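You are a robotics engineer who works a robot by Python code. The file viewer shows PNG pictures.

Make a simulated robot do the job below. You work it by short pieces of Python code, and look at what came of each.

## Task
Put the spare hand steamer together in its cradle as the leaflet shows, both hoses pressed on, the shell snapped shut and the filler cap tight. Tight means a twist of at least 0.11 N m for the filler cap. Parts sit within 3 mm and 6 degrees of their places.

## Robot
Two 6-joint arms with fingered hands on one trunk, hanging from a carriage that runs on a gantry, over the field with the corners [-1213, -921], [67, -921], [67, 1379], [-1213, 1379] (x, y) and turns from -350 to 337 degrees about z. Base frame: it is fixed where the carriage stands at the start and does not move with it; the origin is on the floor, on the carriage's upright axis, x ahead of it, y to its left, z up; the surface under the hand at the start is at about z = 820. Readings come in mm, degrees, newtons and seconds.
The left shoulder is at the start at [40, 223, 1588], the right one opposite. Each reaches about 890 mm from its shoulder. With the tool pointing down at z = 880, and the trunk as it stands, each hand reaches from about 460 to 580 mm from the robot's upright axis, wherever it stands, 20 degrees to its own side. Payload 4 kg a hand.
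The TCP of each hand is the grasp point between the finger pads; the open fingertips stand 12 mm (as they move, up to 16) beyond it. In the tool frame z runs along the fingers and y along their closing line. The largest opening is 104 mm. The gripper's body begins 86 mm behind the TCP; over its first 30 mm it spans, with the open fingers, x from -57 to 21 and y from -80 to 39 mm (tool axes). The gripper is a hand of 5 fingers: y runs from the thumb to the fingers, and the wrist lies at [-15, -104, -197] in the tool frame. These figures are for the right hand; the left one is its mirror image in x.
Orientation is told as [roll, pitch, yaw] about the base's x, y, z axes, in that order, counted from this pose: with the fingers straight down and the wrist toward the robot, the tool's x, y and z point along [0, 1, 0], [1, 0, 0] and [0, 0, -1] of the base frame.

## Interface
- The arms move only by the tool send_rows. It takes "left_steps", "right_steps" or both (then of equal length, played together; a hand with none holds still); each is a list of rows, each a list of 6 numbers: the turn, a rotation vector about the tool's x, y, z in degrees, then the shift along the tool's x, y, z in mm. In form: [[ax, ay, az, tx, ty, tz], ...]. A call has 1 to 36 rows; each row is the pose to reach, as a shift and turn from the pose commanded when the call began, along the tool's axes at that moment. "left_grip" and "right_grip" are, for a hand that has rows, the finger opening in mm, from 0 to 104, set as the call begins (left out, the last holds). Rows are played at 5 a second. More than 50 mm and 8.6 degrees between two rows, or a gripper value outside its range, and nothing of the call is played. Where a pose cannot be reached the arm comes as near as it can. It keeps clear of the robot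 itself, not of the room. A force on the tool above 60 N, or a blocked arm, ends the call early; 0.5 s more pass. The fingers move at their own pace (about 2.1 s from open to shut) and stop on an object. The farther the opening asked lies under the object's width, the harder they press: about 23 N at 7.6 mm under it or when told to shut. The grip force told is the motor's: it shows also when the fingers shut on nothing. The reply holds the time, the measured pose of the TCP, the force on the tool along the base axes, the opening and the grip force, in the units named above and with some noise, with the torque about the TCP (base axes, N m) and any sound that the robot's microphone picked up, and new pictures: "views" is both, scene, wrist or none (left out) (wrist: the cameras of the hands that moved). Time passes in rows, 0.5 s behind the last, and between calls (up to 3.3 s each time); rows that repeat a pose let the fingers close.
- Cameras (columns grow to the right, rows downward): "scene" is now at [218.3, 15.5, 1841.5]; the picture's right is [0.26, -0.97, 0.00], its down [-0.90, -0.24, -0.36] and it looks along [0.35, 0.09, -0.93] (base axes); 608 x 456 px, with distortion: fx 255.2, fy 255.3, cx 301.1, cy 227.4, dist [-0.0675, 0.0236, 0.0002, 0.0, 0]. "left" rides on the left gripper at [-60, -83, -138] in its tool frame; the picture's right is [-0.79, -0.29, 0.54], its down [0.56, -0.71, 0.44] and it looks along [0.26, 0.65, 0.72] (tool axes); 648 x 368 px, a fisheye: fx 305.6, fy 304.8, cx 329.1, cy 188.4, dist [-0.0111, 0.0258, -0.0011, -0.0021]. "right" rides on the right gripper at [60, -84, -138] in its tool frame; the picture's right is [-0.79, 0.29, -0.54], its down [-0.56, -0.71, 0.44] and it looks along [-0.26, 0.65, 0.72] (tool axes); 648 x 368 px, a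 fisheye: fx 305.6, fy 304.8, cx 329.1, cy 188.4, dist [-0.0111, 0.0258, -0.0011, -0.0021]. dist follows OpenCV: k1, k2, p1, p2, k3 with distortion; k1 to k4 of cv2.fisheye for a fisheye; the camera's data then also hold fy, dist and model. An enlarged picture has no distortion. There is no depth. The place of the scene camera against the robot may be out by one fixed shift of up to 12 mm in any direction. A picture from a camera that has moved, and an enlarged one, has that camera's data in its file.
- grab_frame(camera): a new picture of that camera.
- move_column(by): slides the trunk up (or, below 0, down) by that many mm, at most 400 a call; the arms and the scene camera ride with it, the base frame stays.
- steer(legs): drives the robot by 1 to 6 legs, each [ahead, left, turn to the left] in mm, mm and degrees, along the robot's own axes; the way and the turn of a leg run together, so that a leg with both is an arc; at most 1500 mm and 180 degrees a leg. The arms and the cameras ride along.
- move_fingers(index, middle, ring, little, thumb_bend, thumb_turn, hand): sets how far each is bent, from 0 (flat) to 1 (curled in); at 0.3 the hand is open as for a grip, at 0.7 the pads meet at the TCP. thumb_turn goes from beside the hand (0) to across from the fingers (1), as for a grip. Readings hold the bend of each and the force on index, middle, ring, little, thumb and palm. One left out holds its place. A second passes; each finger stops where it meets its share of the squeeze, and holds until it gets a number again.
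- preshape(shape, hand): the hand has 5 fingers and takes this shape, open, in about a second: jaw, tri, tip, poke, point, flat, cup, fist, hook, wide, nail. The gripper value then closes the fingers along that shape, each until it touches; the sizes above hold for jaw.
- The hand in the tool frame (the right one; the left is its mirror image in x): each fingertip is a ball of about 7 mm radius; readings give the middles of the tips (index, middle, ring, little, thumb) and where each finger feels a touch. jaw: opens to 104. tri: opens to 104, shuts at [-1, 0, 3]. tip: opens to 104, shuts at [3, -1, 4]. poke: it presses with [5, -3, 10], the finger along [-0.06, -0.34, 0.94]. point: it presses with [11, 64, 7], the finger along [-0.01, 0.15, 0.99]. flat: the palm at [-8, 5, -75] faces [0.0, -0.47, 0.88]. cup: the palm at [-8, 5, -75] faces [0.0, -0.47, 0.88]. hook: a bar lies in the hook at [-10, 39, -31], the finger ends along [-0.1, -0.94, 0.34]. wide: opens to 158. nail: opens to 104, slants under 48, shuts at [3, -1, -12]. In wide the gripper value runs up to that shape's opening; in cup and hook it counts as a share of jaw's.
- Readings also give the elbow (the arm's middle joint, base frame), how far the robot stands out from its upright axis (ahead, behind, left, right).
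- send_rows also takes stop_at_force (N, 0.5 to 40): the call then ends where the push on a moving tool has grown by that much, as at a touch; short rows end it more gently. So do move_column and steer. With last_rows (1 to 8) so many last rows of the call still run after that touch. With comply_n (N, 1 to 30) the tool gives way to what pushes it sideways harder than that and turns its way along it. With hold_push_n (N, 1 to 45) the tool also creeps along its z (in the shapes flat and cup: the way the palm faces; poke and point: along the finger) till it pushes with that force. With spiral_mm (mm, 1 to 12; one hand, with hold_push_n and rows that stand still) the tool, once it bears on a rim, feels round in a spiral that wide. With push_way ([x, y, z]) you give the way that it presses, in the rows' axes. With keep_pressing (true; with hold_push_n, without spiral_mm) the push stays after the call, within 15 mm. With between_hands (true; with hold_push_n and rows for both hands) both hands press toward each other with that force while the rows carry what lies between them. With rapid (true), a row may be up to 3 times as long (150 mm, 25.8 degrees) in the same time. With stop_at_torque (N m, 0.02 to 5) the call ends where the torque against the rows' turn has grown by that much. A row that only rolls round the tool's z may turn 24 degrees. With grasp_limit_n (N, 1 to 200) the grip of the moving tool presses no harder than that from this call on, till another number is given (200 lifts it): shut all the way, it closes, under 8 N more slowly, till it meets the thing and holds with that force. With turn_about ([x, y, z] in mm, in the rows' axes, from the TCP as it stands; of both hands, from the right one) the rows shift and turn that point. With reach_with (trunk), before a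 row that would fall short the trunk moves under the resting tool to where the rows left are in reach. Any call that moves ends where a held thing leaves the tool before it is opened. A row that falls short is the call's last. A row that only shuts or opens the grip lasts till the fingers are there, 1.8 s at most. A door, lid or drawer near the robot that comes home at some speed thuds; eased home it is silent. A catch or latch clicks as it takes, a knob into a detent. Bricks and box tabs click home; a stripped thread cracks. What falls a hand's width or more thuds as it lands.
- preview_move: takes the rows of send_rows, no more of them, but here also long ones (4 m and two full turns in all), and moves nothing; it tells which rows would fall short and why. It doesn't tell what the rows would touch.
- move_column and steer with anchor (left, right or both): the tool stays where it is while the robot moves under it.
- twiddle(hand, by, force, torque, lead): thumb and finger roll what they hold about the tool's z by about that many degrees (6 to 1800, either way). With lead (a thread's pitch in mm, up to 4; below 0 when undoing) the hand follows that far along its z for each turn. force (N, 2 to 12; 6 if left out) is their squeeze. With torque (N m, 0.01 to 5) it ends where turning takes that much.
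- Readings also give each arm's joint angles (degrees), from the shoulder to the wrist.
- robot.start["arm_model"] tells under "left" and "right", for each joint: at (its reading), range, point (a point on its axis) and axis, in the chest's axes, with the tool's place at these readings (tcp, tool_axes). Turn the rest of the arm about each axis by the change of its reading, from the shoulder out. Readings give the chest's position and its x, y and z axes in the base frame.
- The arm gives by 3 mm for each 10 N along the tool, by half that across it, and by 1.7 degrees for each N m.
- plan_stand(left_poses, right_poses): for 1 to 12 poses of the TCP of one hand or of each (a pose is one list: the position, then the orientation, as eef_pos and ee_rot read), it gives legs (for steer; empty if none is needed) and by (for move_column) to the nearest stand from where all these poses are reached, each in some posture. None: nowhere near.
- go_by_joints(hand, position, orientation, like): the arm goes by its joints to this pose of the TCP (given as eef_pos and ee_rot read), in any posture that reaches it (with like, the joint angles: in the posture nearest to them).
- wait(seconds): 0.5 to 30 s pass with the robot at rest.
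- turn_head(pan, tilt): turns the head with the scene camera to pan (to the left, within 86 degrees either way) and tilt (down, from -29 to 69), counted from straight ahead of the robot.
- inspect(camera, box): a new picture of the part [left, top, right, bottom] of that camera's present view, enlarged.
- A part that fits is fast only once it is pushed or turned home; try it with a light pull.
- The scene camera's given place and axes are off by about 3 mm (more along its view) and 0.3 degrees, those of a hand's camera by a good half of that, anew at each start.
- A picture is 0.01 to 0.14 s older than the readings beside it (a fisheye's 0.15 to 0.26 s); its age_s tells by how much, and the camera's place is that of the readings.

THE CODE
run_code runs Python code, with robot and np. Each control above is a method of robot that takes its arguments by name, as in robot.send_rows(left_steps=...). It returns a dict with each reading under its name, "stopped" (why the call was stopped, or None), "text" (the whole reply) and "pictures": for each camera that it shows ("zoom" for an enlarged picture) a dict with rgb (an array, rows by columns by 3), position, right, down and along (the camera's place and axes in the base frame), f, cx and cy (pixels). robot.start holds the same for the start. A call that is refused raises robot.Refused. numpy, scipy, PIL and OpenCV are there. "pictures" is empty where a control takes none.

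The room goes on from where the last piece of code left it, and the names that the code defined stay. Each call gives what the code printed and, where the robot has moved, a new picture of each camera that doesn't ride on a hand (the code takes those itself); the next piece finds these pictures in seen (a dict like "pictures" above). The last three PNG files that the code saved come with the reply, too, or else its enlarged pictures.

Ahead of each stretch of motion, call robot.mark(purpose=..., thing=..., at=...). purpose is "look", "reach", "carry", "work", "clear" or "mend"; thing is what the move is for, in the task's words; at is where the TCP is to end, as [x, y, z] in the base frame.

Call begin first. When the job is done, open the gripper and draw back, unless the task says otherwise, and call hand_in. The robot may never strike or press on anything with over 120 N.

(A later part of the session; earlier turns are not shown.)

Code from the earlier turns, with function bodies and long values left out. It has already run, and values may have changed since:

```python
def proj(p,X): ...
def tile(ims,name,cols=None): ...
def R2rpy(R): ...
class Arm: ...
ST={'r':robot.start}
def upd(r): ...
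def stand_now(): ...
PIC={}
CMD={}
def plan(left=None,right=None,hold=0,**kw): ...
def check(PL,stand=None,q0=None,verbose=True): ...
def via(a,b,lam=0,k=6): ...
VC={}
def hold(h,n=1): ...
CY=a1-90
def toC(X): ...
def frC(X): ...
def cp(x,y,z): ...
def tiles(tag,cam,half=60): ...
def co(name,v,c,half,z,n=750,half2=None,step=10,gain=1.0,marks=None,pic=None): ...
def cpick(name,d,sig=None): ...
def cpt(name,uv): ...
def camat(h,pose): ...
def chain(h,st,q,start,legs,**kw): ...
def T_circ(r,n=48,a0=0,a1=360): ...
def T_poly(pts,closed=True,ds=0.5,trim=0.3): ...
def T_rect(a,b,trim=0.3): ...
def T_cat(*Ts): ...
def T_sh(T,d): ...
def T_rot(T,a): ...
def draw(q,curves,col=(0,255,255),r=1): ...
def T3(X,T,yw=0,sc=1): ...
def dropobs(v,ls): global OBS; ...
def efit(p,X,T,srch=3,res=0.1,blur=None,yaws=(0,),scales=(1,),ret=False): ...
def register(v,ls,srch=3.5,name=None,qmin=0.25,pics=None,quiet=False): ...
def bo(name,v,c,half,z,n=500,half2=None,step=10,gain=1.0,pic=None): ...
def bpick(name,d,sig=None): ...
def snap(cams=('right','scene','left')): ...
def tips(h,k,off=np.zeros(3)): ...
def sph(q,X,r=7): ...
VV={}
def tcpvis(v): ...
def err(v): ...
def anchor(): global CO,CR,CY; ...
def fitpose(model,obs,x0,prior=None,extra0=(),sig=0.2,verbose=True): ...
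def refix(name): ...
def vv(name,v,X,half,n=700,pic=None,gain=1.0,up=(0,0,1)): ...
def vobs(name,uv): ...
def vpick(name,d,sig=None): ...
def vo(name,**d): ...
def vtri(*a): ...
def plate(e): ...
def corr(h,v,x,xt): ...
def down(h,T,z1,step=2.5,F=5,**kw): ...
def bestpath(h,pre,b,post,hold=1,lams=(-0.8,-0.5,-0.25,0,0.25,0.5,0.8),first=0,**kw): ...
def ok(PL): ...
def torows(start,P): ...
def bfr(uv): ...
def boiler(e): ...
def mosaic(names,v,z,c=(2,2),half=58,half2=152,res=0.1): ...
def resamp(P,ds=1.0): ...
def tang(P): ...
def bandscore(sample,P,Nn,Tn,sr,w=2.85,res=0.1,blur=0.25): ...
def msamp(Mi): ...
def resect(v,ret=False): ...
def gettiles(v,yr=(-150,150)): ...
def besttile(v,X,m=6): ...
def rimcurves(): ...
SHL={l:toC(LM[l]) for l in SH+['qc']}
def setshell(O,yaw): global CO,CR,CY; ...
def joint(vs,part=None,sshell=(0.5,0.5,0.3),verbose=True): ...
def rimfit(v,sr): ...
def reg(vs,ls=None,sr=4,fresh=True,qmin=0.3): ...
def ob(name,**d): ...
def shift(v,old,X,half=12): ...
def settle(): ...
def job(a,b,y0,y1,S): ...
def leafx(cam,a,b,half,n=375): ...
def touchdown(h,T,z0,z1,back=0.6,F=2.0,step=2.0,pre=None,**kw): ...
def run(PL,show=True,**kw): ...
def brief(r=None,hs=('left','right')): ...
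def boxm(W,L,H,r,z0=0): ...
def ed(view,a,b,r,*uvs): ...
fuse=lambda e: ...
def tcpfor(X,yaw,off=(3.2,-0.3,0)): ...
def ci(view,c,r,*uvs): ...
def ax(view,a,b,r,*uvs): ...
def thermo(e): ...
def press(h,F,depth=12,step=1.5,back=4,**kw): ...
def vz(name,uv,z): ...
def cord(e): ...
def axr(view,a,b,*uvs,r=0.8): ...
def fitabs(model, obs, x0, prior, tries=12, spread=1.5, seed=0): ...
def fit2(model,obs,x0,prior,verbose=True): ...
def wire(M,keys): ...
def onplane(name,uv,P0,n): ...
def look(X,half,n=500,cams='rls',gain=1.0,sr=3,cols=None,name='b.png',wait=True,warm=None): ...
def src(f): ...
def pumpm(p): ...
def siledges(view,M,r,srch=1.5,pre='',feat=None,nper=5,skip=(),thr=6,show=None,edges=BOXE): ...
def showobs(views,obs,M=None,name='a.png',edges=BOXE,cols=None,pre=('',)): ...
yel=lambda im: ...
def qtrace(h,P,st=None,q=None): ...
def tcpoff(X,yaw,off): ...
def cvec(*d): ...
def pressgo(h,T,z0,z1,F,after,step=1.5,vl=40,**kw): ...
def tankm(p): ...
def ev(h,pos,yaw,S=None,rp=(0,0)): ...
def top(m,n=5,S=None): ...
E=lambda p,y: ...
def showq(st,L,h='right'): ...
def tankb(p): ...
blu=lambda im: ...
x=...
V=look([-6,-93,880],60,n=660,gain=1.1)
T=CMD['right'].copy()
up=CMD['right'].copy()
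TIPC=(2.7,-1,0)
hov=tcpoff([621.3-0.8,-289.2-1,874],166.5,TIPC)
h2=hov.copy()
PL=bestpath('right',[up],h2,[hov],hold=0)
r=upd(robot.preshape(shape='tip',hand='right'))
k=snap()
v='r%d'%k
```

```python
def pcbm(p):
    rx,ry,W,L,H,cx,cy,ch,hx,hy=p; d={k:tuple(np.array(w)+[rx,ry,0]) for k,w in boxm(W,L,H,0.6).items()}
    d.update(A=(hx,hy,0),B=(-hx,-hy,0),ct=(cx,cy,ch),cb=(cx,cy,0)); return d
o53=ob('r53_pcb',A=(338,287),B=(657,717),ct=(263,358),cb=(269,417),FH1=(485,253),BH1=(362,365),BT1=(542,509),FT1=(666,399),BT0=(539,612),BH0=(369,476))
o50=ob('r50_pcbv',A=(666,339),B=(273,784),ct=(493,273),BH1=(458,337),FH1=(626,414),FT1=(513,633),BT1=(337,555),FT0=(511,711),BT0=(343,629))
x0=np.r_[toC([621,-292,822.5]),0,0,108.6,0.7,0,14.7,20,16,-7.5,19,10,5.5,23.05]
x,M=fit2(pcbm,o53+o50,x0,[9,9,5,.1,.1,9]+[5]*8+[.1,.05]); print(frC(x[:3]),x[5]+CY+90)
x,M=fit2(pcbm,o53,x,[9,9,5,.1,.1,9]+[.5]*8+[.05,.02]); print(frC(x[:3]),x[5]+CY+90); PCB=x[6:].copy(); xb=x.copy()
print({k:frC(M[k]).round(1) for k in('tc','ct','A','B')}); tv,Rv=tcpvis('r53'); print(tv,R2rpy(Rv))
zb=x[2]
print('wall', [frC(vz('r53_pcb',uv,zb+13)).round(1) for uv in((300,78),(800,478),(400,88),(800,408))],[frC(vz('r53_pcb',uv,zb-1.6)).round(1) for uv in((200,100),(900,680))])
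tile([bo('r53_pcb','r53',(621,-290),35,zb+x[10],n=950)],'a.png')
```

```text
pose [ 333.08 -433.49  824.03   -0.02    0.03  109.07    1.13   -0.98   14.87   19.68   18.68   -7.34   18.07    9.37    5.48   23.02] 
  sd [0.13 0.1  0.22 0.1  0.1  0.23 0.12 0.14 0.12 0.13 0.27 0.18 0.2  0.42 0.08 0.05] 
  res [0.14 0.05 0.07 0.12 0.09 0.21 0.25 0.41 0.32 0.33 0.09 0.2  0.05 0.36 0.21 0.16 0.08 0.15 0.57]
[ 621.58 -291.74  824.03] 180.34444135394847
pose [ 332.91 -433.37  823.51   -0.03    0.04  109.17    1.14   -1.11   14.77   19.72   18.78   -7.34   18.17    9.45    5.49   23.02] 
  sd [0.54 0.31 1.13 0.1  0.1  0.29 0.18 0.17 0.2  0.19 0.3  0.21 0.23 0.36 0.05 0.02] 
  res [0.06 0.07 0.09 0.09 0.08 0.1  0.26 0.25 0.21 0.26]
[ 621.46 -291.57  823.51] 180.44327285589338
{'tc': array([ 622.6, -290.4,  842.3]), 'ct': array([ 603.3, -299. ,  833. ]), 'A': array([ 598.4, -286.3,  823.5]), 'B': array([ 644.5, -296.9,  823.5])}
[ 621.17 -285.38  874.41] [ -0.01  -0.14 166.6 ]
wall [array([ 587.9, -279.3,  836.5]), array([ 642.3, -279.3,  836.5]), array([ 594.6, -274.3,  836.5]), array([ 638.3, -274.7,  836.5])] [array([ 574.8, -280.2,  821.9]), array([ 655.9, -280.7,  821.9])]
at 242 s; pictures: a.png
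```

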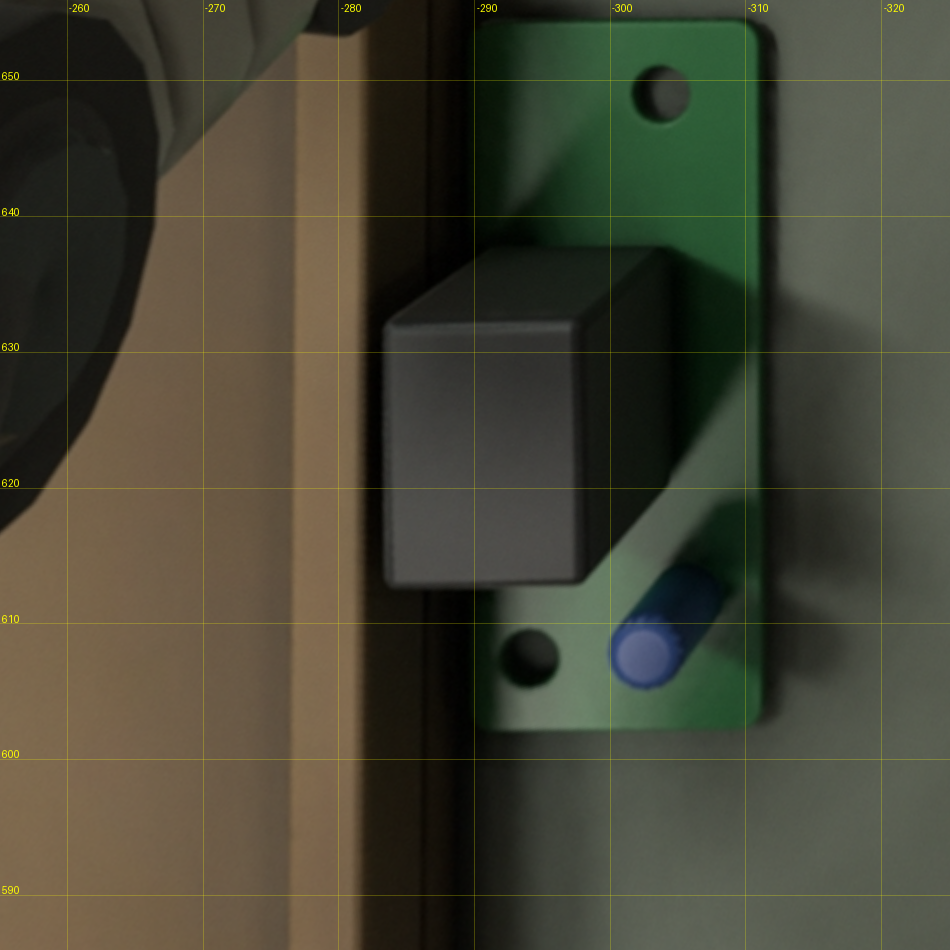

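```python
tg=tcpoff([622.6,-290.2,841.2],167,TIPC); G=CMD['right'].copy(); G[:3]+=tg[:3]-tv; G[5]+=167-R2rpy(Rv)[2]; print(G)
m1=G.copy(); m1[2]+=18
r=run(plan(right=[m1],vl=3,ease=False,n=7),right_grip=28)
r=run(plan(right=[G],vl=5),stop_at_force=3); print(r['right_fingertips'])
settle(); k=snap(('right',)); v='r%d'%k
tile([vv(v+'_pcb',v,(621,-293,834),38,n=950,gain=1.4)],'a.png')
```

```text
[ 621.22 -289.31  840.79    0.      0.    166.9 ]
t 245.6 stopped:  | base [54.2, -250.3, 80.5] z 1497.2
  right [621.9, -289.3, 857.5] [-0.1, -0.3, 167.1] F [1.1, 0.8, -0.2] open 28.0 grip 0.1 m-c [ 0.7  0.  -1.3]
t 247.1 stopped:  | base [54.2, -250.3, 80.5] z 1497.2
  right [622.7, -289.2, 839.6] [-0.2, -0.3, 167.0] F [-0.9, -0.1, 0.0] open 29.2 grip 0.1 m-c [ 1.5  0.1 -1.2]
[[7.3, 19.7, 4.6], [-10.6, -4.6, -47.7], [-26.0, -7.1, -54.7], [-42.4, -10.6, -62.2], [-0.3, -21.4, 3.0]]
snap 54
at 248 s; pictures: scene, a.png
```

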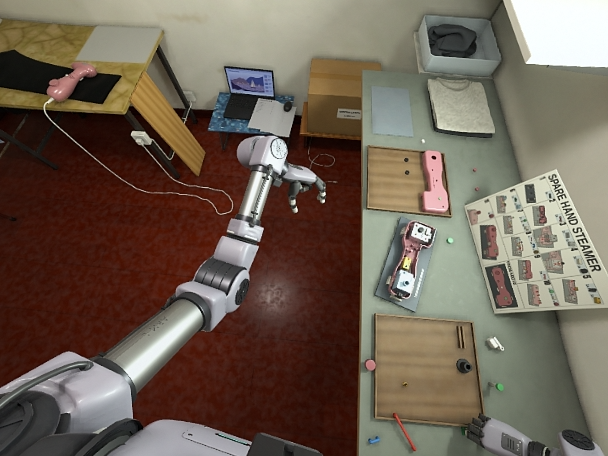

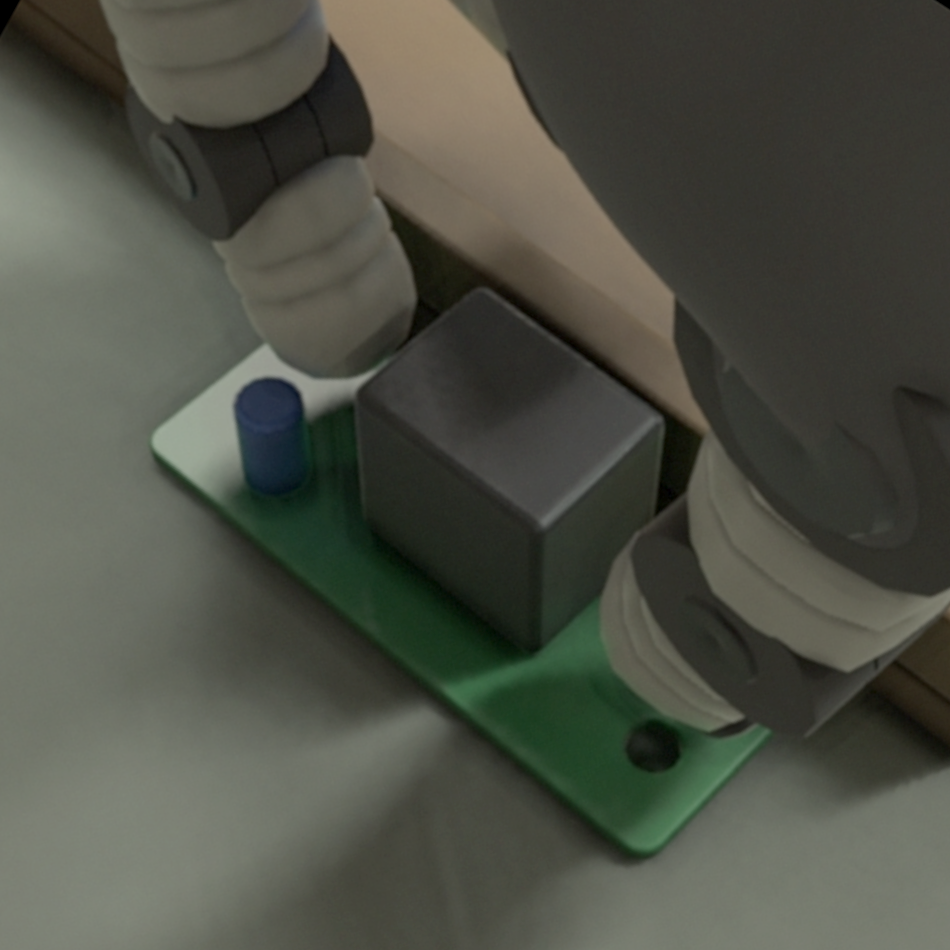

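```python
r=run(hold('right',1),right_grip=0,grasp_limit_n=16); print(r['right_fingertips'],r['right_finger forces'])
Y=CY+90
H=tcpoff(frC([-13.1+1.3,30.95-1.1,877+17.7]),Y-13.4,TIPC); H2=H.copy(); H2[2]+=32
up=CMD['right'].copy(); up[2]+=70; up[1]-=3
robot.mark(purpose='carry',thing='circuit board',at=[float(H[0]),float(H[1]),882.3])
PL=bestpath('right',[up],H2,[H],hold=0); ok(PL); print(np.c_[qtrace('right',PL['right']).round(0),np.array([toC(w[:3]) for w in PL['right']]).round(0)])
```

```text
t 248.7 stopped:  | base [54.2, -250.3, 80.5] z 1497.2
  right [622.8, -289.6, 839.8] [-0.1, -0.2, 167.1] F [-0.1, -0.2, 0.3] open 19.2 grip 16.1 m-c [ 1.6 -0.3 -1. ]
  + right_mean force [0.11, 0.14, 0.27]
  + right_touch [[4.9, 8.8, 3.0], None, None, None, [0.5, -10.0, 2.8]]
[[6.8, 13.0, 3.2], [-10.5, -4.0, -48.8], [-25.6, -7.7, -58.1], [-41.3, -9.6, -63.9], [-1.6, -14.7, 2.3]] [9.3, 0.0, 0.0, 0.0, 9.4, 0.1]
lam -0.5 right rows 23 margins [19. 15. 38. 40. 28. 31.] err 0.0 maxdq 11 qend [ 17.  -0.  59. -21. -43.  34.] elbow [ 298. -123. 1176.] wrist [ 404.  161. 1092.]
[[ -30.   52.   58.  107.  -70. -141.    0.  332. -432.  853.]
 [ -38.   58.   66.  114.  -66. -138.    0.  332. -433.  880.]
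 [ -47.   65.   75.  124.  -59. -136.    0.  324. -421.  911.]
 [ -45.   66.   80.  122.  -56. -128.    0.  301. -391.  912.]
 [ -42.   65.   83.  118.  -55. -119.    0.  278. -360.  913.]
 [ -38.   63.   87.  112.  -54. -110.    0.  256. -329.  914.]
 [ -34.   60.   89.  106.  -53. -101.    0.  233. -298.  915.]
 [ -30.   56.   91.   99.  -53.  -91.    0.  210. -267.  917.]
 [ -25.   52.   93.   92.  -54.  -82.    0.  187. -237.  918.]
 [ -21.   47.   94.   83.  -55.  -72.    0.  165. -206.  919.]
 [ -16.   42.   94.   75.  -55.  -63.    0.  142. -175.  920.]
 [ -12.   36.   94.   66.  -56.  -54.    0.  119. -144.  921.]
 [  -8.   31.   93.   56.  -56.  -45.    0.  100. -117.  922.]
 [  -5.   26.   92.   47.  -56.  -37.    0.   80.  -91.  923.]
 [  -1.   21.   90.   38.  -55.  -29.    0.   63.  -68.  923.]
 [   1.   16.   88.   29.  -54.  -21.    0.   50.  -49.  924.]
 [   4.   12.   85.   20.  -53.  -13.    0.   36.  -31.  925.]
 [   7.    9.   82.   11.  -52.   -4.    0.   23.  -14.  925.]
 [   9.    5.   79.    2.  -51.    5.    0.   14.   -1.  926.]
 [  11.    3.   75.   -6.  -50.   15.    0.    5.   12.  926.]
 [  14.    0.   70.  -15.  -49.   26.    0.   -5.   25.  926.]
 [  16.   -0.   63.  -20.  -46.   32.    0.   -9.   30.  907.]
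 [  17.   -0.   59.  -21.  -43.   34.    0.   -9.   30.  895.]]
at 249 s; pictures: scene
```

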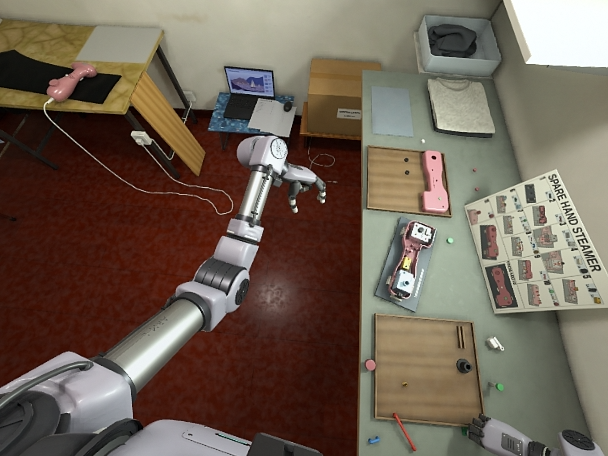

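```python
H[2]+=4
PL=plan(right=[up]+via(up,H2,-0.4)+[H]); check(PL); ok(PL)
r=run(PL)
V=look([-13,31,878],42,n=660,gain=1.3); print(err(V[0]))
```

```text
right rows 22 margins [19. 15. 38. 40. 29. 31.] err 0.0 maxdq 11 qend [ 16.  -0.  60. -20. -44.  33.] elbow [ 298. -124. 1176.] wrist [ 404.  161. 1096.]
t 253.6 stopped:  | base [54.2, -250.3, 80.5] z 1497.2
  right [444.2, 257.9, 897.8] [0.2, 0.2, 58.2] F [-0.2, 0.7, 0.2] open 17.1 grip 16.0 m-c [-2.3  0.7 -0.9]
  + right_touch [[6.0, 9.6, 3.6], None, None, None, [0.5, -10.0, 2.1]]
snap 55
r55 [ 0.57 -0.52 -0.74 -0.    0.03  0.15] rim 133/134 0.07 marks [1.06 0.42 0.14]
l55 [-0.83  1.63 -1.49 -0.03 -0.01  0.05] rim 208/210 0.09 marks [0.87 0.15 0.13 0.88 0.22]
s55 [ 0.3  -0.51 -0.35 -0.04 -0.   -0.05] rim 92/96 0.07 marks [1.11]
shell [445.01 225.91   0.  ] -18.71
[-1.26  2.15 -0.36]
at 254 s; pictures: scene, b.png
```

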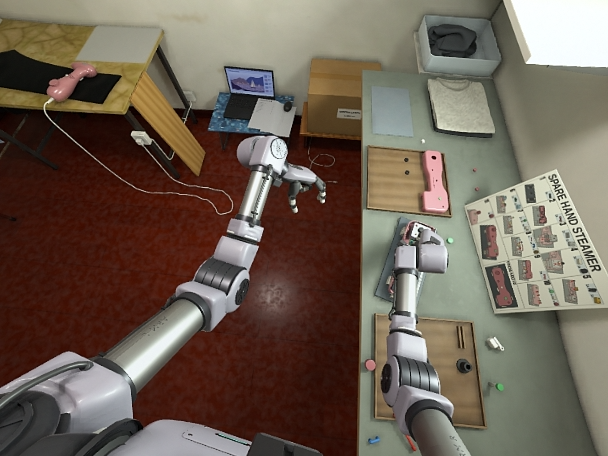

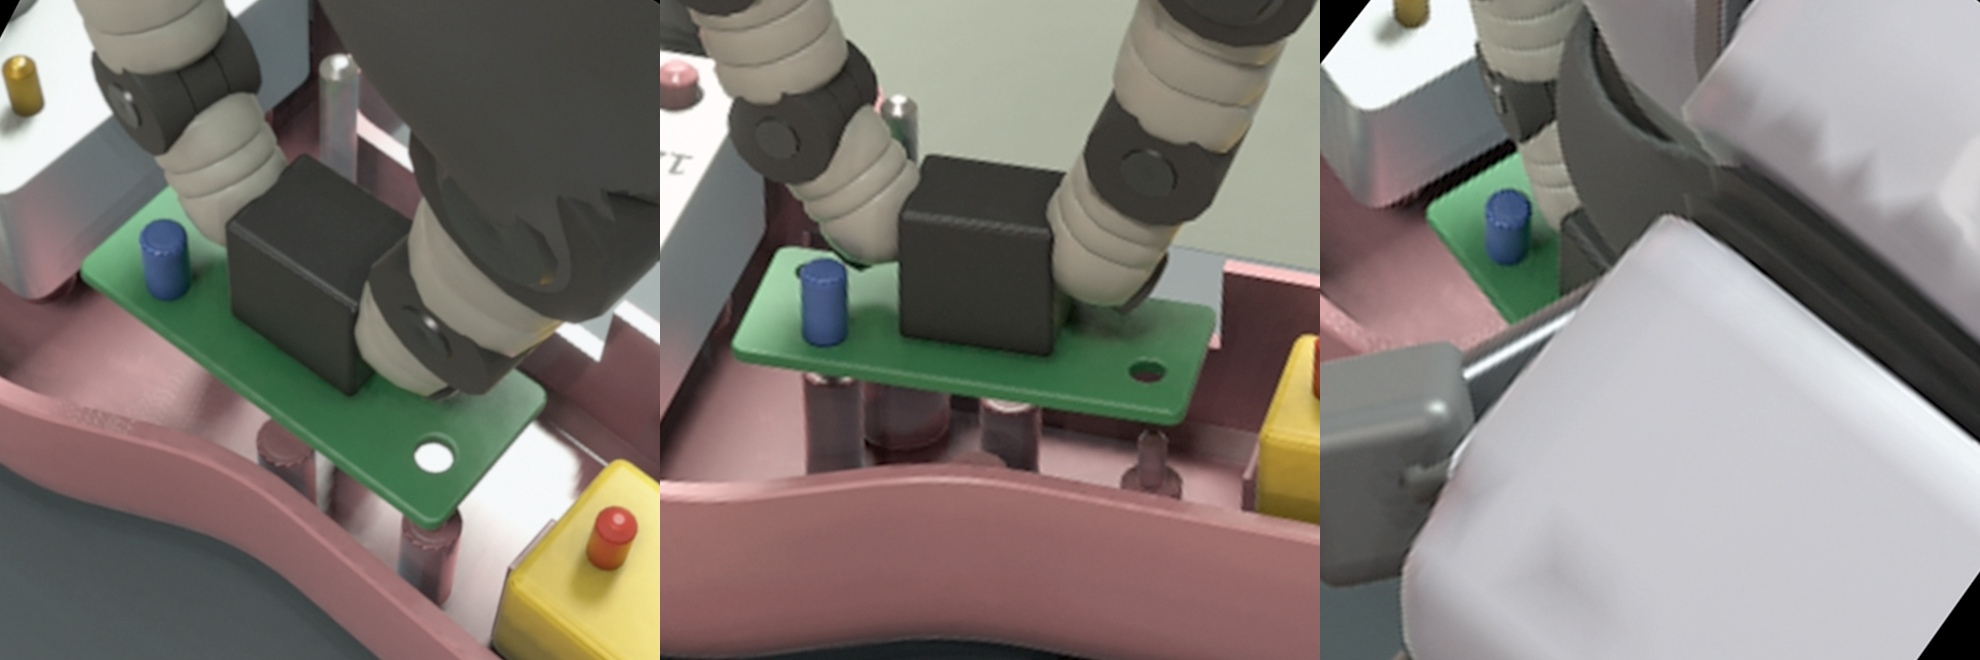

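```python
def pcbm2(p):
    d=pcbm(p[:10]); bx,by,bw,bl=p[10:]
    d.update({'b'+k:tuple(np.array(w)+[bx,by,-1.6]) for k,w in boxm(bw,bl,1.6,0.2).items()}); return d
grn=lambda im:im[...,1]-(im[...,0]+im[...,2])/2
# board outline from the pick-up pictures
x,M=fit2(pcbm2,o53,np.r_[xb,-1.65,0,24,58],[9,9,5,.1,.1,9]+[.5]*8+[.05,.02]+[1]*4,verbose=False)
oe=siledges('r53_pcb',M,0.2,pre='b',feat=grn,thr=2,srch=1.2)
x,M=fit2(pcbm2,o53+oe,x,[9,9,5,.1,.1,9]+[.5]*8+[.05,.02]+[1]*4); PCB2=x[6:].copy()
o=ob('r55v',B=(435,454),ct=(164,236),cb=(168,283),FH1=(304,158),BH1=(231,228),BT1=(355,308),BH0=(235,310),BT0=(351,389))+ob('l55v',B=(487,371),ct=(163,269),cb=(165,334),FH1=(269,160),BH1=(244,212),BT1=(391,224),BH0=(244,332),BT0=(389,348))+ob('s55v',ct=(188,204),cb=(187,250))
pr=[5]*6+[.15]*8+[.05,.02]+[.15]*4
x,M=fit2(pcbm2,o,np.r_[-13,31,881,0,0,0,PCB2],pr)
oe=sum([siledges(v+'v',M,0.2,pre='b',feat=grn,thr=4,srch=0.8,nper=7) for v in V],[])
x,M=fit2(pcbm2,o+oe,np.r_[x[:6],PCB2],pr); print(M['A'],M['B'],SHL['ppA'],SHL['ppB'])
showobs([v+'v' for v in V],o+oe,M,name='a.png',pre=('','b'))
print(proj(VV['l55v'][1],frC(SHL['ppB'])))
```

```text
pose [ 333.02 -433.52  823.36   -0.02    0.05  109.16    1.11   -1.14   14.75   19.73   18.86   -7.34   18.19    9.51    5.5    23.02   -1.56    0.05   23.76
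   58.03] 
  sd [0.51 0.29 1.05 0.1  0.1  0.18 0.18 0.17 0.2  0.19 0.3  0.21 0.23 0.36 0.05 0.02 0.16 0.15 0.2  0.34] 
  res [0.05 0.05 0.09 0.09 0.08 0.12 0.25 0.26 0.22 0.24 0.12 0.08 0.01 0.05 0.14 0.26 0.17 0.09 0.15 0.08 0.04 0.04 0.   0.1  0.11 0.05 0.13 0.01]
pose [-14.75  32.01 880.62  -0.83   3.27   2.92   1.18  -1.05  14.55  19.71  18.86  -7.23  18.14   9.58   5.52  23.02  -1.56   0.05  23.76  58.03] 
  sd [0.16 0.13 0.16 0.36 0.54 0.38 0.12 0.1  0.12 0.11 0.12 0.13 0.11 0.13 0.05 0.02 0.15 0.15 0.15 0.15] 
  res [0.08 0.09 0.07 0.17 0.52 0.27 0.38 0.43 0.52 0.04 0.2  0.33 0.15 0.86 0.14 0.25 0.55 0.43]
pose [-14.42  32.22 880.36  -0.3    1.97   2.9    1.2   -1.07  14.49  19.69  19.02  -7.3   18.1    9.63   5.52  23.02  -1.57   0.17  23.88  58.12] 
  sd [0.12 0.1  0.12 0.23 0.35 0.21 0.11 0.1  0.12 0.1  0.11 0.11 0.1  0.12 0.05 0.02 0.1  0.09 0.12 0.09] 
  res [0.13 0.1  0.15 0.18 0.45 0.2  0.33 0.34 0.27 0.07 0.21 0.45 0.2  1.1  0.13 0.42 0.55 0.47 0.   0.03 0.07 0.04 0.07 0.04 0.22 0.01 0.07 0.08 0.1  0.17 0.13
 0.08 0.01 0.17 0.14 0.06 0.09 0.24 0.21 0.03 0.01 0.01 0.03 0.   0.02 0.02 0.29 0.1  0.19 0.03 0.09 0.01 0.12 0.16 0.15 0.19 0.28 0.34 0.28 0.16 0.42 0.01
 0.03 0.06 0.1  0.01]
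[-10.08  55.49 880.05] [-18.76   8.94 880.67] [ -7.45  54.02 870.1 ] [-18.73   7.94 870.14]
[[492.34 436.21]]
at 254 s; pictures: a.png
```

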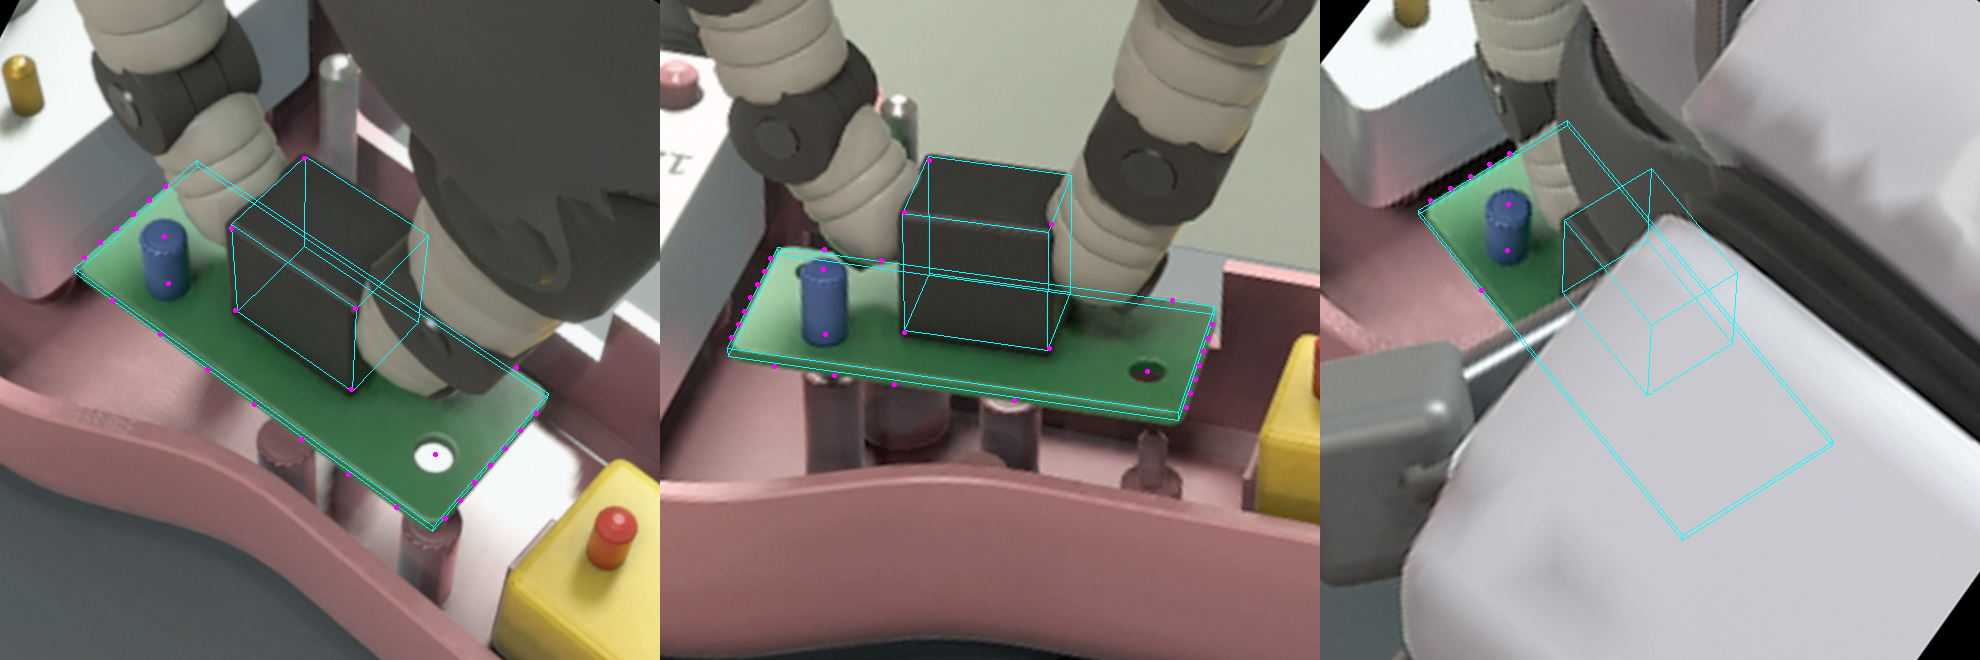

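```python
T=corr('right',V[0],x,[-13.09,30.98,864.6,0,0,-0.28]); print(T)
r=touchdown('right',T,T[2]+9.5,T[2]-3,back=0.5,F=3,step=1.5)
print(r['stopped'],r['right_touch'],CMD['right'][2]-T[2],[l for l in r['text'].split('\n') if 'heard' in l])
V=look([-13,31,870],42,n=660,gain=1.3); print(err(V[0]))
```

```text
[446.66 255.52 883.06  -1.81  -0.84  54.7 ]
t 256.8 stopped:  | base [54.2, -250.3, 80.5] z 1497.2
  right [445.8, 255.3, 883.7] [-1.9, -0.8, 55.1] F [0.0, -0.7, 1.7] open 17.7 grip 16.5 m-c [0. 0. 0.]
  + right_touch [[5.8, 8.4, 2.8], None, None, None, [0.8, -10.3, 2.5]]
  + a touch in row 9; it went on from row 10 
None [[5.8, 8.4, 2.8], None, None, None, [0.8, -10.3, 2.5]] 0.644098502992847 []
snap 56
r56 [ 0.12  0.45 -0.87 -0.04  0.03  0.03] rim 115/122 0.09 marks [0.72]
l56 [-0.91  1.68 -1.51 -0.04 -0.01  0.03] rim 221/223 0.08 marks [0.31]
s56 [ 0.35 -0.75 -0.25 -0.05 -0.   -0.02] rim 95/108 0.08 marks []
shell [444.97 225.67   0.  ] -18.72
[-1.05  1.5   0.43]
at 257 s; pictures: scene, b.png
```

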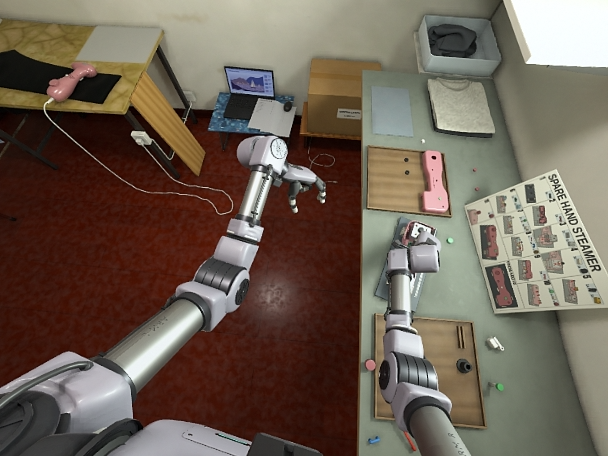

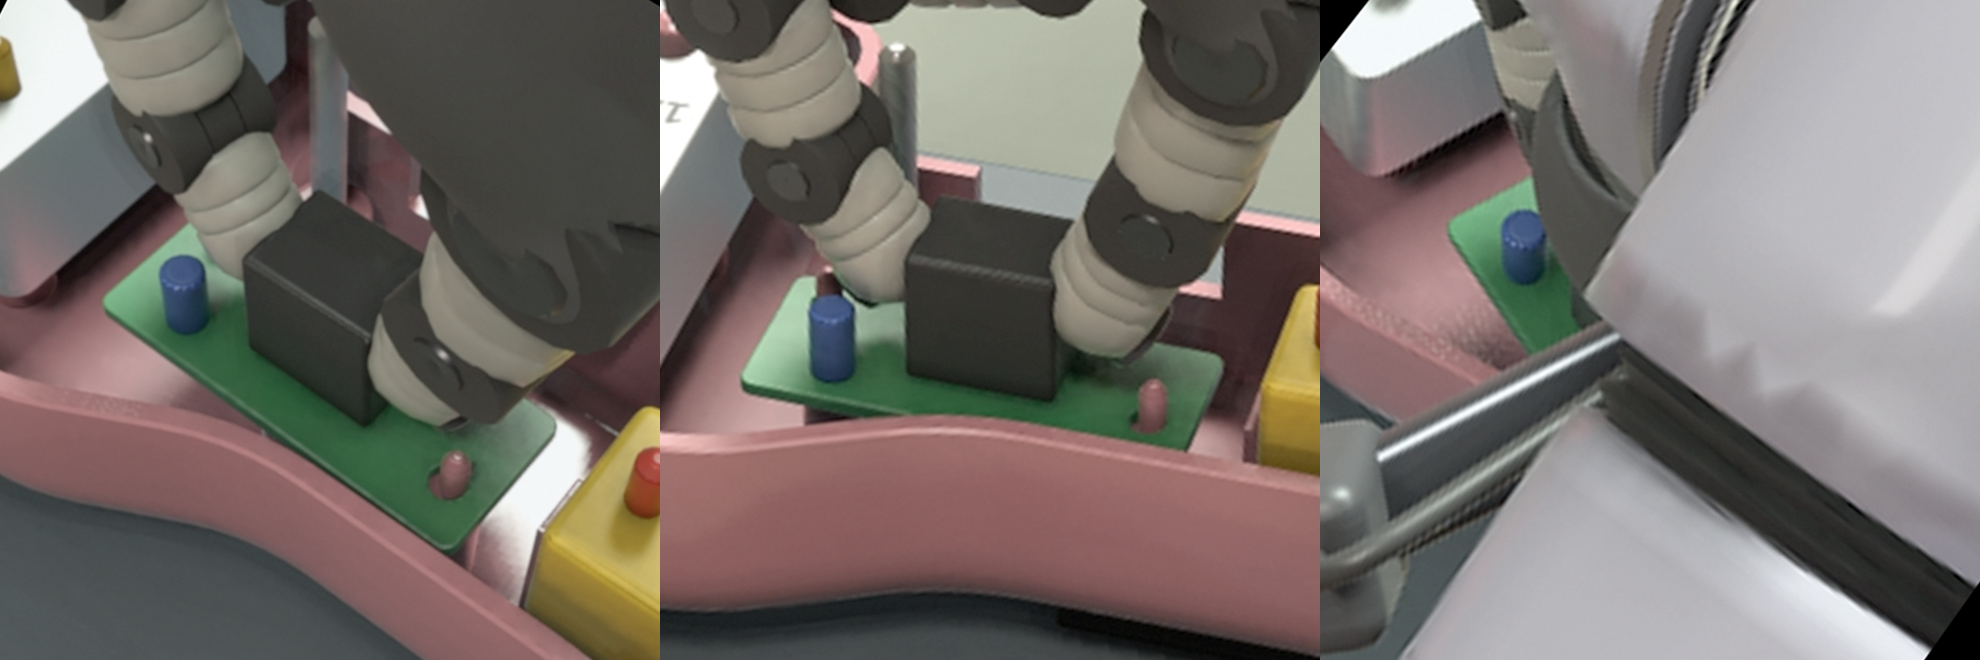

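```python
robot.mark(purpose='work',thing='circuit board',at=[float(v) for v in CMD['right'][:3]])
r=press('right',18,depth=13.5,back=2,right_grip=0,grasp_limit_n=25)
print([l for l in r['text'].split('\n') if 'heard' in l or 'touch' in l], r['right_fingertips'])
L=[('filter',(692,-165,862),a) for a in(20,60,100,120,140)]+[('->',cp(-6,-105,925),a) for a in(100,130,160)]+[('trig',(718,-25,845),-57),('->',cp(14,28,882),71),('trig',(718,-25,845),33),('->',cp(14,28,882),161)]
showq(stand_now(),L); showq(stand_now()-[0,0,0,37],L)
```

```text
t 259.9 stopped:  | base [54.2, -250.3, 80.5] z 1497.1
  right [445.7, 255.3, 882.3] [-1.7, -1.0, 54.7] F [-1.8, 1.4, -0.6] open 16.6 grip 23.0 m-c [0. 0. 0.]
  + right_touch [[4.6, 7.7, 3.2], None, None, None, [-1.4, -11.2, 2.0]]
  + a touch in row 8; it went on from row 10 
['right_touch: [[4.6, 7.7, 3.2], -, -, -, [-1.4, -11.2, 2.0]]', 'a touch in row 8; it went on from row 10'] [[7.4, 11.4, 3.5], [-9.5, -3.2, -57.7], [-26.0, -4.3, -65.2], [-42.9, -6.4, -71.2], [-2.8, -14.8, 1.7]]
[  53.1 -252.3   80.5 1497.1]
  filter     20 [17.] [20.] [-36.  38.  77. -14. -32.  97.]
  filter     60 [-11.] [-99.] [-39.  43.  74.  22.  -4.  36.]
  filter     100 [22.] [14.] [-28.  55.  60. 128. -37. -93.]
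  filter     120 [28.] [33.] [ -16.   53.   48.  118.  -57. -109.]
  filter     140 [8.] [36.] [   2.   49.   28.  100.  -75. -128.]
  ->         100 [28.] [30.] [ -7.   9.  99.  22. -57. -22.]
  ->         130 [39.] [40.] [ -1.  16.  94.  45. -69. -53.]
  ->         160 [28.] [23.] [  9.  17.  83.  53. -87. -82.]
  trig       -57 [-99.] [26.] [ 35.  23.   4. -14. -61. 129.]
  ->         71 [22.] [23.] [ 16.   4.  60.  -3. -39.  11.]
  trig       33 [13.] [21.] [ -9.  32.  60.   0. -28.  59.]
  ->         161 [-99.] [-99.] [  50.   13.   10.   48.  -71. -112.]
[  53.1 -252.3   80.5 1460.1]
  filter     20 [22.] [10.] [-43.  44.  86. -11. -37. 102.]
  filter     60 [-99.] [-99.] [-46.  49.  73. -24.   2.  89.]
  filter     100 [16.] [-46.] [-38.  63.  69. 139. -31. -93.]
  filter     120 [35.] [16.] [ -28.   60.   61.  127.  -50. -104.]
  filter     140 [32.] [35.] [ -16.   56.   52.  113.  -68. -117.]
  ->         100 [30.] [30.] [ -8.  10. 106.  21. -63. -19.]
  ->         130 [41.] [34.] [ -2.  18. 101.  45. -73. -48.]
  ->         160 [25.] [20.] [  8.  18.  91.  55. -90. -76.]
  trig       -57 [20.] [20.] [ 18.  26.  40.  -6. -83. 126.]
  ->         71 [22.] [23.] [ 14.   5.  70.  -2. -47.  11.]
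  trig       33 [20.] [26.] [-15.  36.  71.   3. -35.  61.]
  ->         161 [-99.] [24.] [  46.   14.   23.   48.  -78. -106.]
at 260 s; pictures: scene
```

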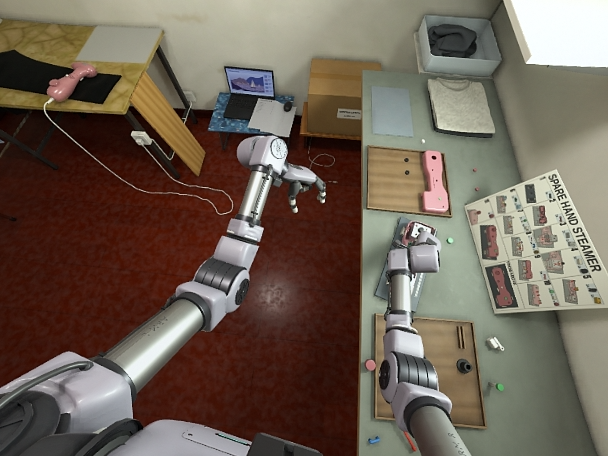

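```python
k=snap(('scene','left')); s='s%d'%k; l='l%d'%k; VC[s]=VC['s56'].copy(); VC[l]=VC['l56'].copy()
tile([vv(s+'_filt',s,(695,-165,845),40,n=640),vv(l+'_filt',l,(695,-165,845),40,n=640),vv('r15_filtv','r15',(695,-165,845),40,n=640,pic=PIC['r15_filter']),
      vv(s+'_trig',s,(720,-25,835),40,n=640),vv(l+'_trig',l,(720,-25,835),40,n=640),vv('r15_trigv','r15',(720,-25,835),40,n=640,pic=PIC['r15_trigger'])],'a.png',3)
```

```text
snap 57
at 260 s; pictures: a.png
```

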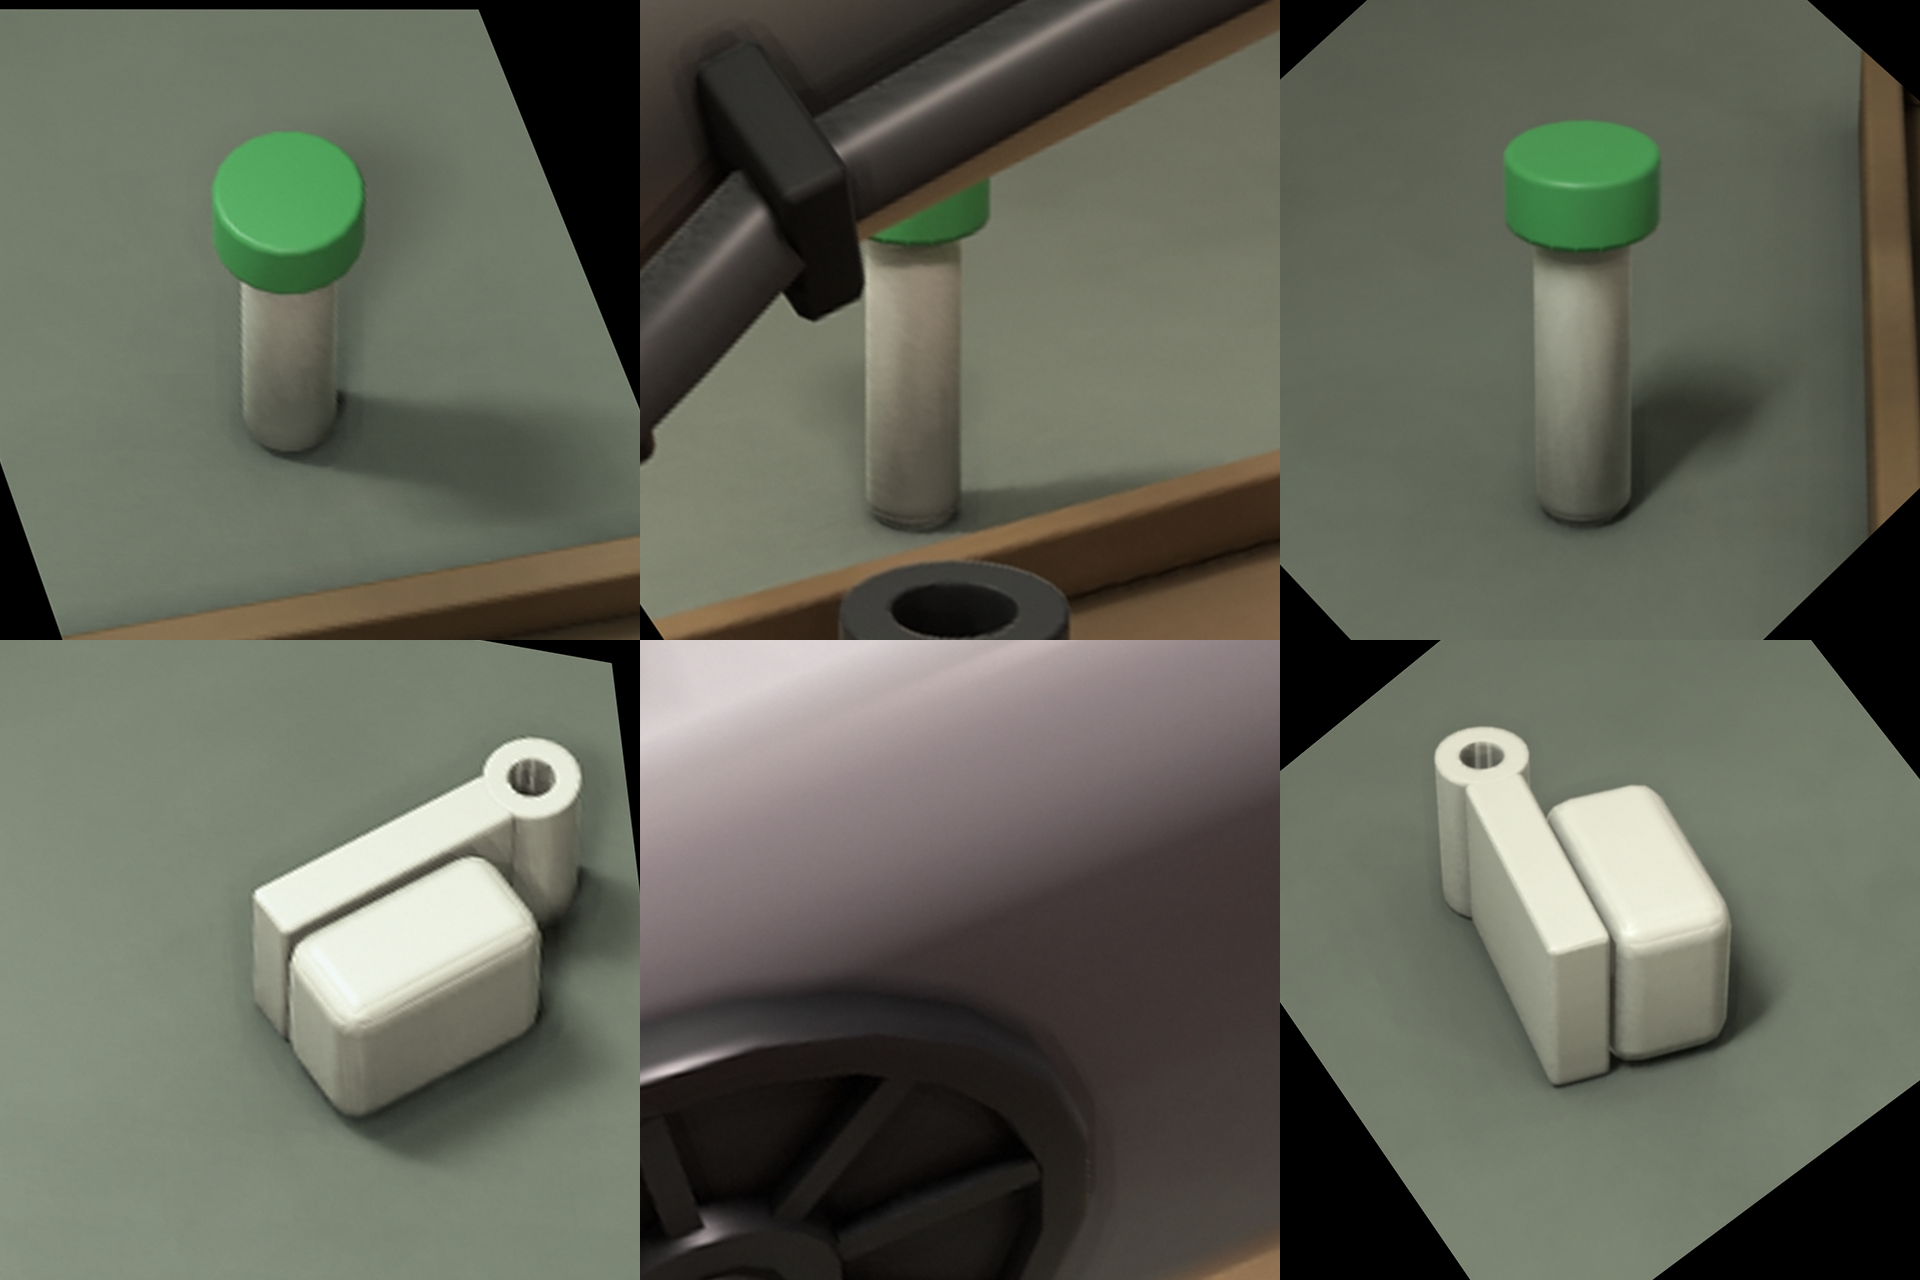

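```python
B=lambda t:(frC(t[0]).round(1),t[1])
ft=B(vtri(('s57_filt',(289,191)),('r15_filtv',(302,153)))); print(ft,B(vtri(('s57_filt',(289,415)),('l57_filt',(273,515)),('r15_filtv',(303,503)))))
print(B(vtri(('s57_trig',(532,137)),('r15_trigv',(202,116)))),B(vtri(('s57_trig',(256,252)),('r15_trigv',(273,311)))),B(vtri(('s57_trig',(288,292)),('r15_trigv',(326,299)))))
up=CMD['right'].copy(); up[2]+=55; up[3:5]=0
hov=tcpoff([ft[0][0],ft[0][1],ft[0][2]+32],122,TIPC); h2=hov.copy(); h2[2]=up[2]-5
PL=bestpath('right',[CMD['right']+[0,0,25,0,0,0],up],h2,[hov],hold=0); ok(PL); print(np.c_[qtrace('right',PL['right']).round(0),np.array([toC(w[:3]) for w in PL['right']]).round(0)])
```

```text
(array([ 697.2, -161.6,  869.7]), array([0.38, 0.38])) (array([ 697.7, -161. ,  819.5]), array([1.22, 1.85, 1.18]))
(array([741.9, -51.4, 843.7]), array([0.26, 0.26])) (array([724.1, -17. , 843.1]), array([0.27, 0.27])) (array([718.5, -21. , 842.6]), array([0.25, 0.25]))
lam 0.8 right rows 19 margins [32. 13. 38. 32. 23. 67.] err 0.0 maxdq 13 qend [ -25.   60.   58.  124.  -54. -105.] elbow [ 564. -344. 1326.] wrist [ 767. -240. 1099.]
[[  16.   -2.   58.  -27.  -43.   40.    0.   -9.   28.  895.]
 [  15.   -1.   66.  -23.  -49.   36.    0.   -9.   28.  922.]
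 [  13.    1.   73.  -14.  -52.   25.    0.   -2.   22.  937.]
 [  12.    3.   76.   -6.  -52.   15.    0.    6.   16.  937.]
 [  10.    6.   80.    3.  -52.    5.    0.   17.    7.  937.]
 [   7.   10.   83.   13.  -53.   -4.    0.   34.   -8.  937.]
 [   4.   15.   86.   23.  -54.  -13.    0.   54.  -24.  936.]
 [   0.   22.   89.   35.  -54.  -21.    0.   83.  -49.  936.]
 [  -4.   29.   91.   45.  -53.  -28.    0.  113.  -74.  936.]
 [  -9.   36.   92.   55.  -50.  -34.    0.  143.  -98.  935.]
 [ -13.   42.   92.   65.  -47.  -41.    0.  173. -123.  935.]
 [ -18.   49.   91.   76.  -44.  -48.    0.  202. -148.  934.]
 [ -23.   54.   90.   88.  -40.  -57.    0.  232. -173.  934.]
 [ -27.   60.   86.  101.  -38.  -68.    0.  262. -198.  934.]
 [ -31.   64.   82.  114.  -38.  -80.    0.  292. -223.  933.]
 [ -33.   66.   76.  125.  -41.  -92.    0.  321. -247.  933.]
 [ -34.   67.   69.  132.  -46. -101.    0.  351. -272.  932.]
 [ -29.   62.   62.  128.  -51. -104.    0.  364. -283.  914.]
 [ -25.   60.   58.  124.  -54. -105.    0.  364. -283.  902.]]
at 260 s; pictures: scene
```

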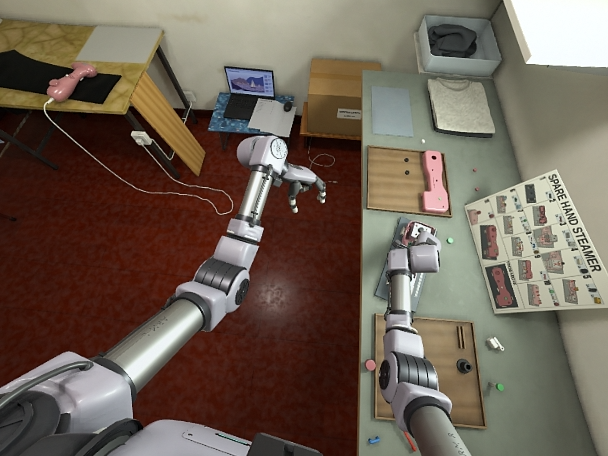

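```python
robot.mark(purpose='clear',thing='circuit board',at=[float(v) for v in up[:3]])
r=run(hold('right',1),right_grip=28,grasp_limit_n=200)
robot.mark(purpose='reach',thing='filter',at=[float(hov[0]),float(hov[1]),869.0])
r=run(PL,right_grip=33); print(r['right_fingertips'])
V=look([-13,31,870],42,n=640,gain=1.3,cams='ls')
k=snap(('right',)); v='r%d'%k
tile([vv(v+'_filt',v,(697,-161.5,850),40,n=640),vv(v+'_trig',v,(725,-32,835),40,n=640),vv(V[0]+'_filt',V[0],(697,-161.5,865),50,n=640)],'a.png')
```

```text
t 261.4 stopped:  | base [54.2, -250.3, 80.5] z 1497.2
  right [446.9, 255.1, 883.8] [-1.9, -0.9, 54.8] F [0.6, -1.1, 0.7] open 25.9 grip 0.0 m-c [ 1.2 -0.2  1.5]
  + right_mean force [-0.07, 0.25, -0.04]
  + right_touch [None, None, None, None, [2.1, -24.7, 11.5]]
t 265.7 stopped:  | base [54.2, -250.3, 80.5] z 1497.2
  right [700.7, -158.1, 904.4] [0.1, 0.0, 121.9] F [1.1, 0.0, 0.0] open 32.4 grip 0.1 m-c [1.7 1.2 2.7]
[[8.3, 23.0, 3.7], [-9.8, -4.2, -48.4], [-25.9, -6.9, -54.7], [-41.8, -10.2, -63.0], [-0.2, -24.4, 3.4]]
snap 58
l58 [-1.18  2.08 -1.66 -0.06 -0.04  0.04] rim 239/240 0.08 marks [0.93 0.13 0.49 0.23]
s58 [ 0.12 -0.92  0.18 -0.04 -0.01 -0.01] rim 257/261 0.05 marks [0.1  0.41]
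shell [445.48 225.81   0.  ] -18.44
snap 59
at 266 s; pictures: scene, b.png, a.png
```

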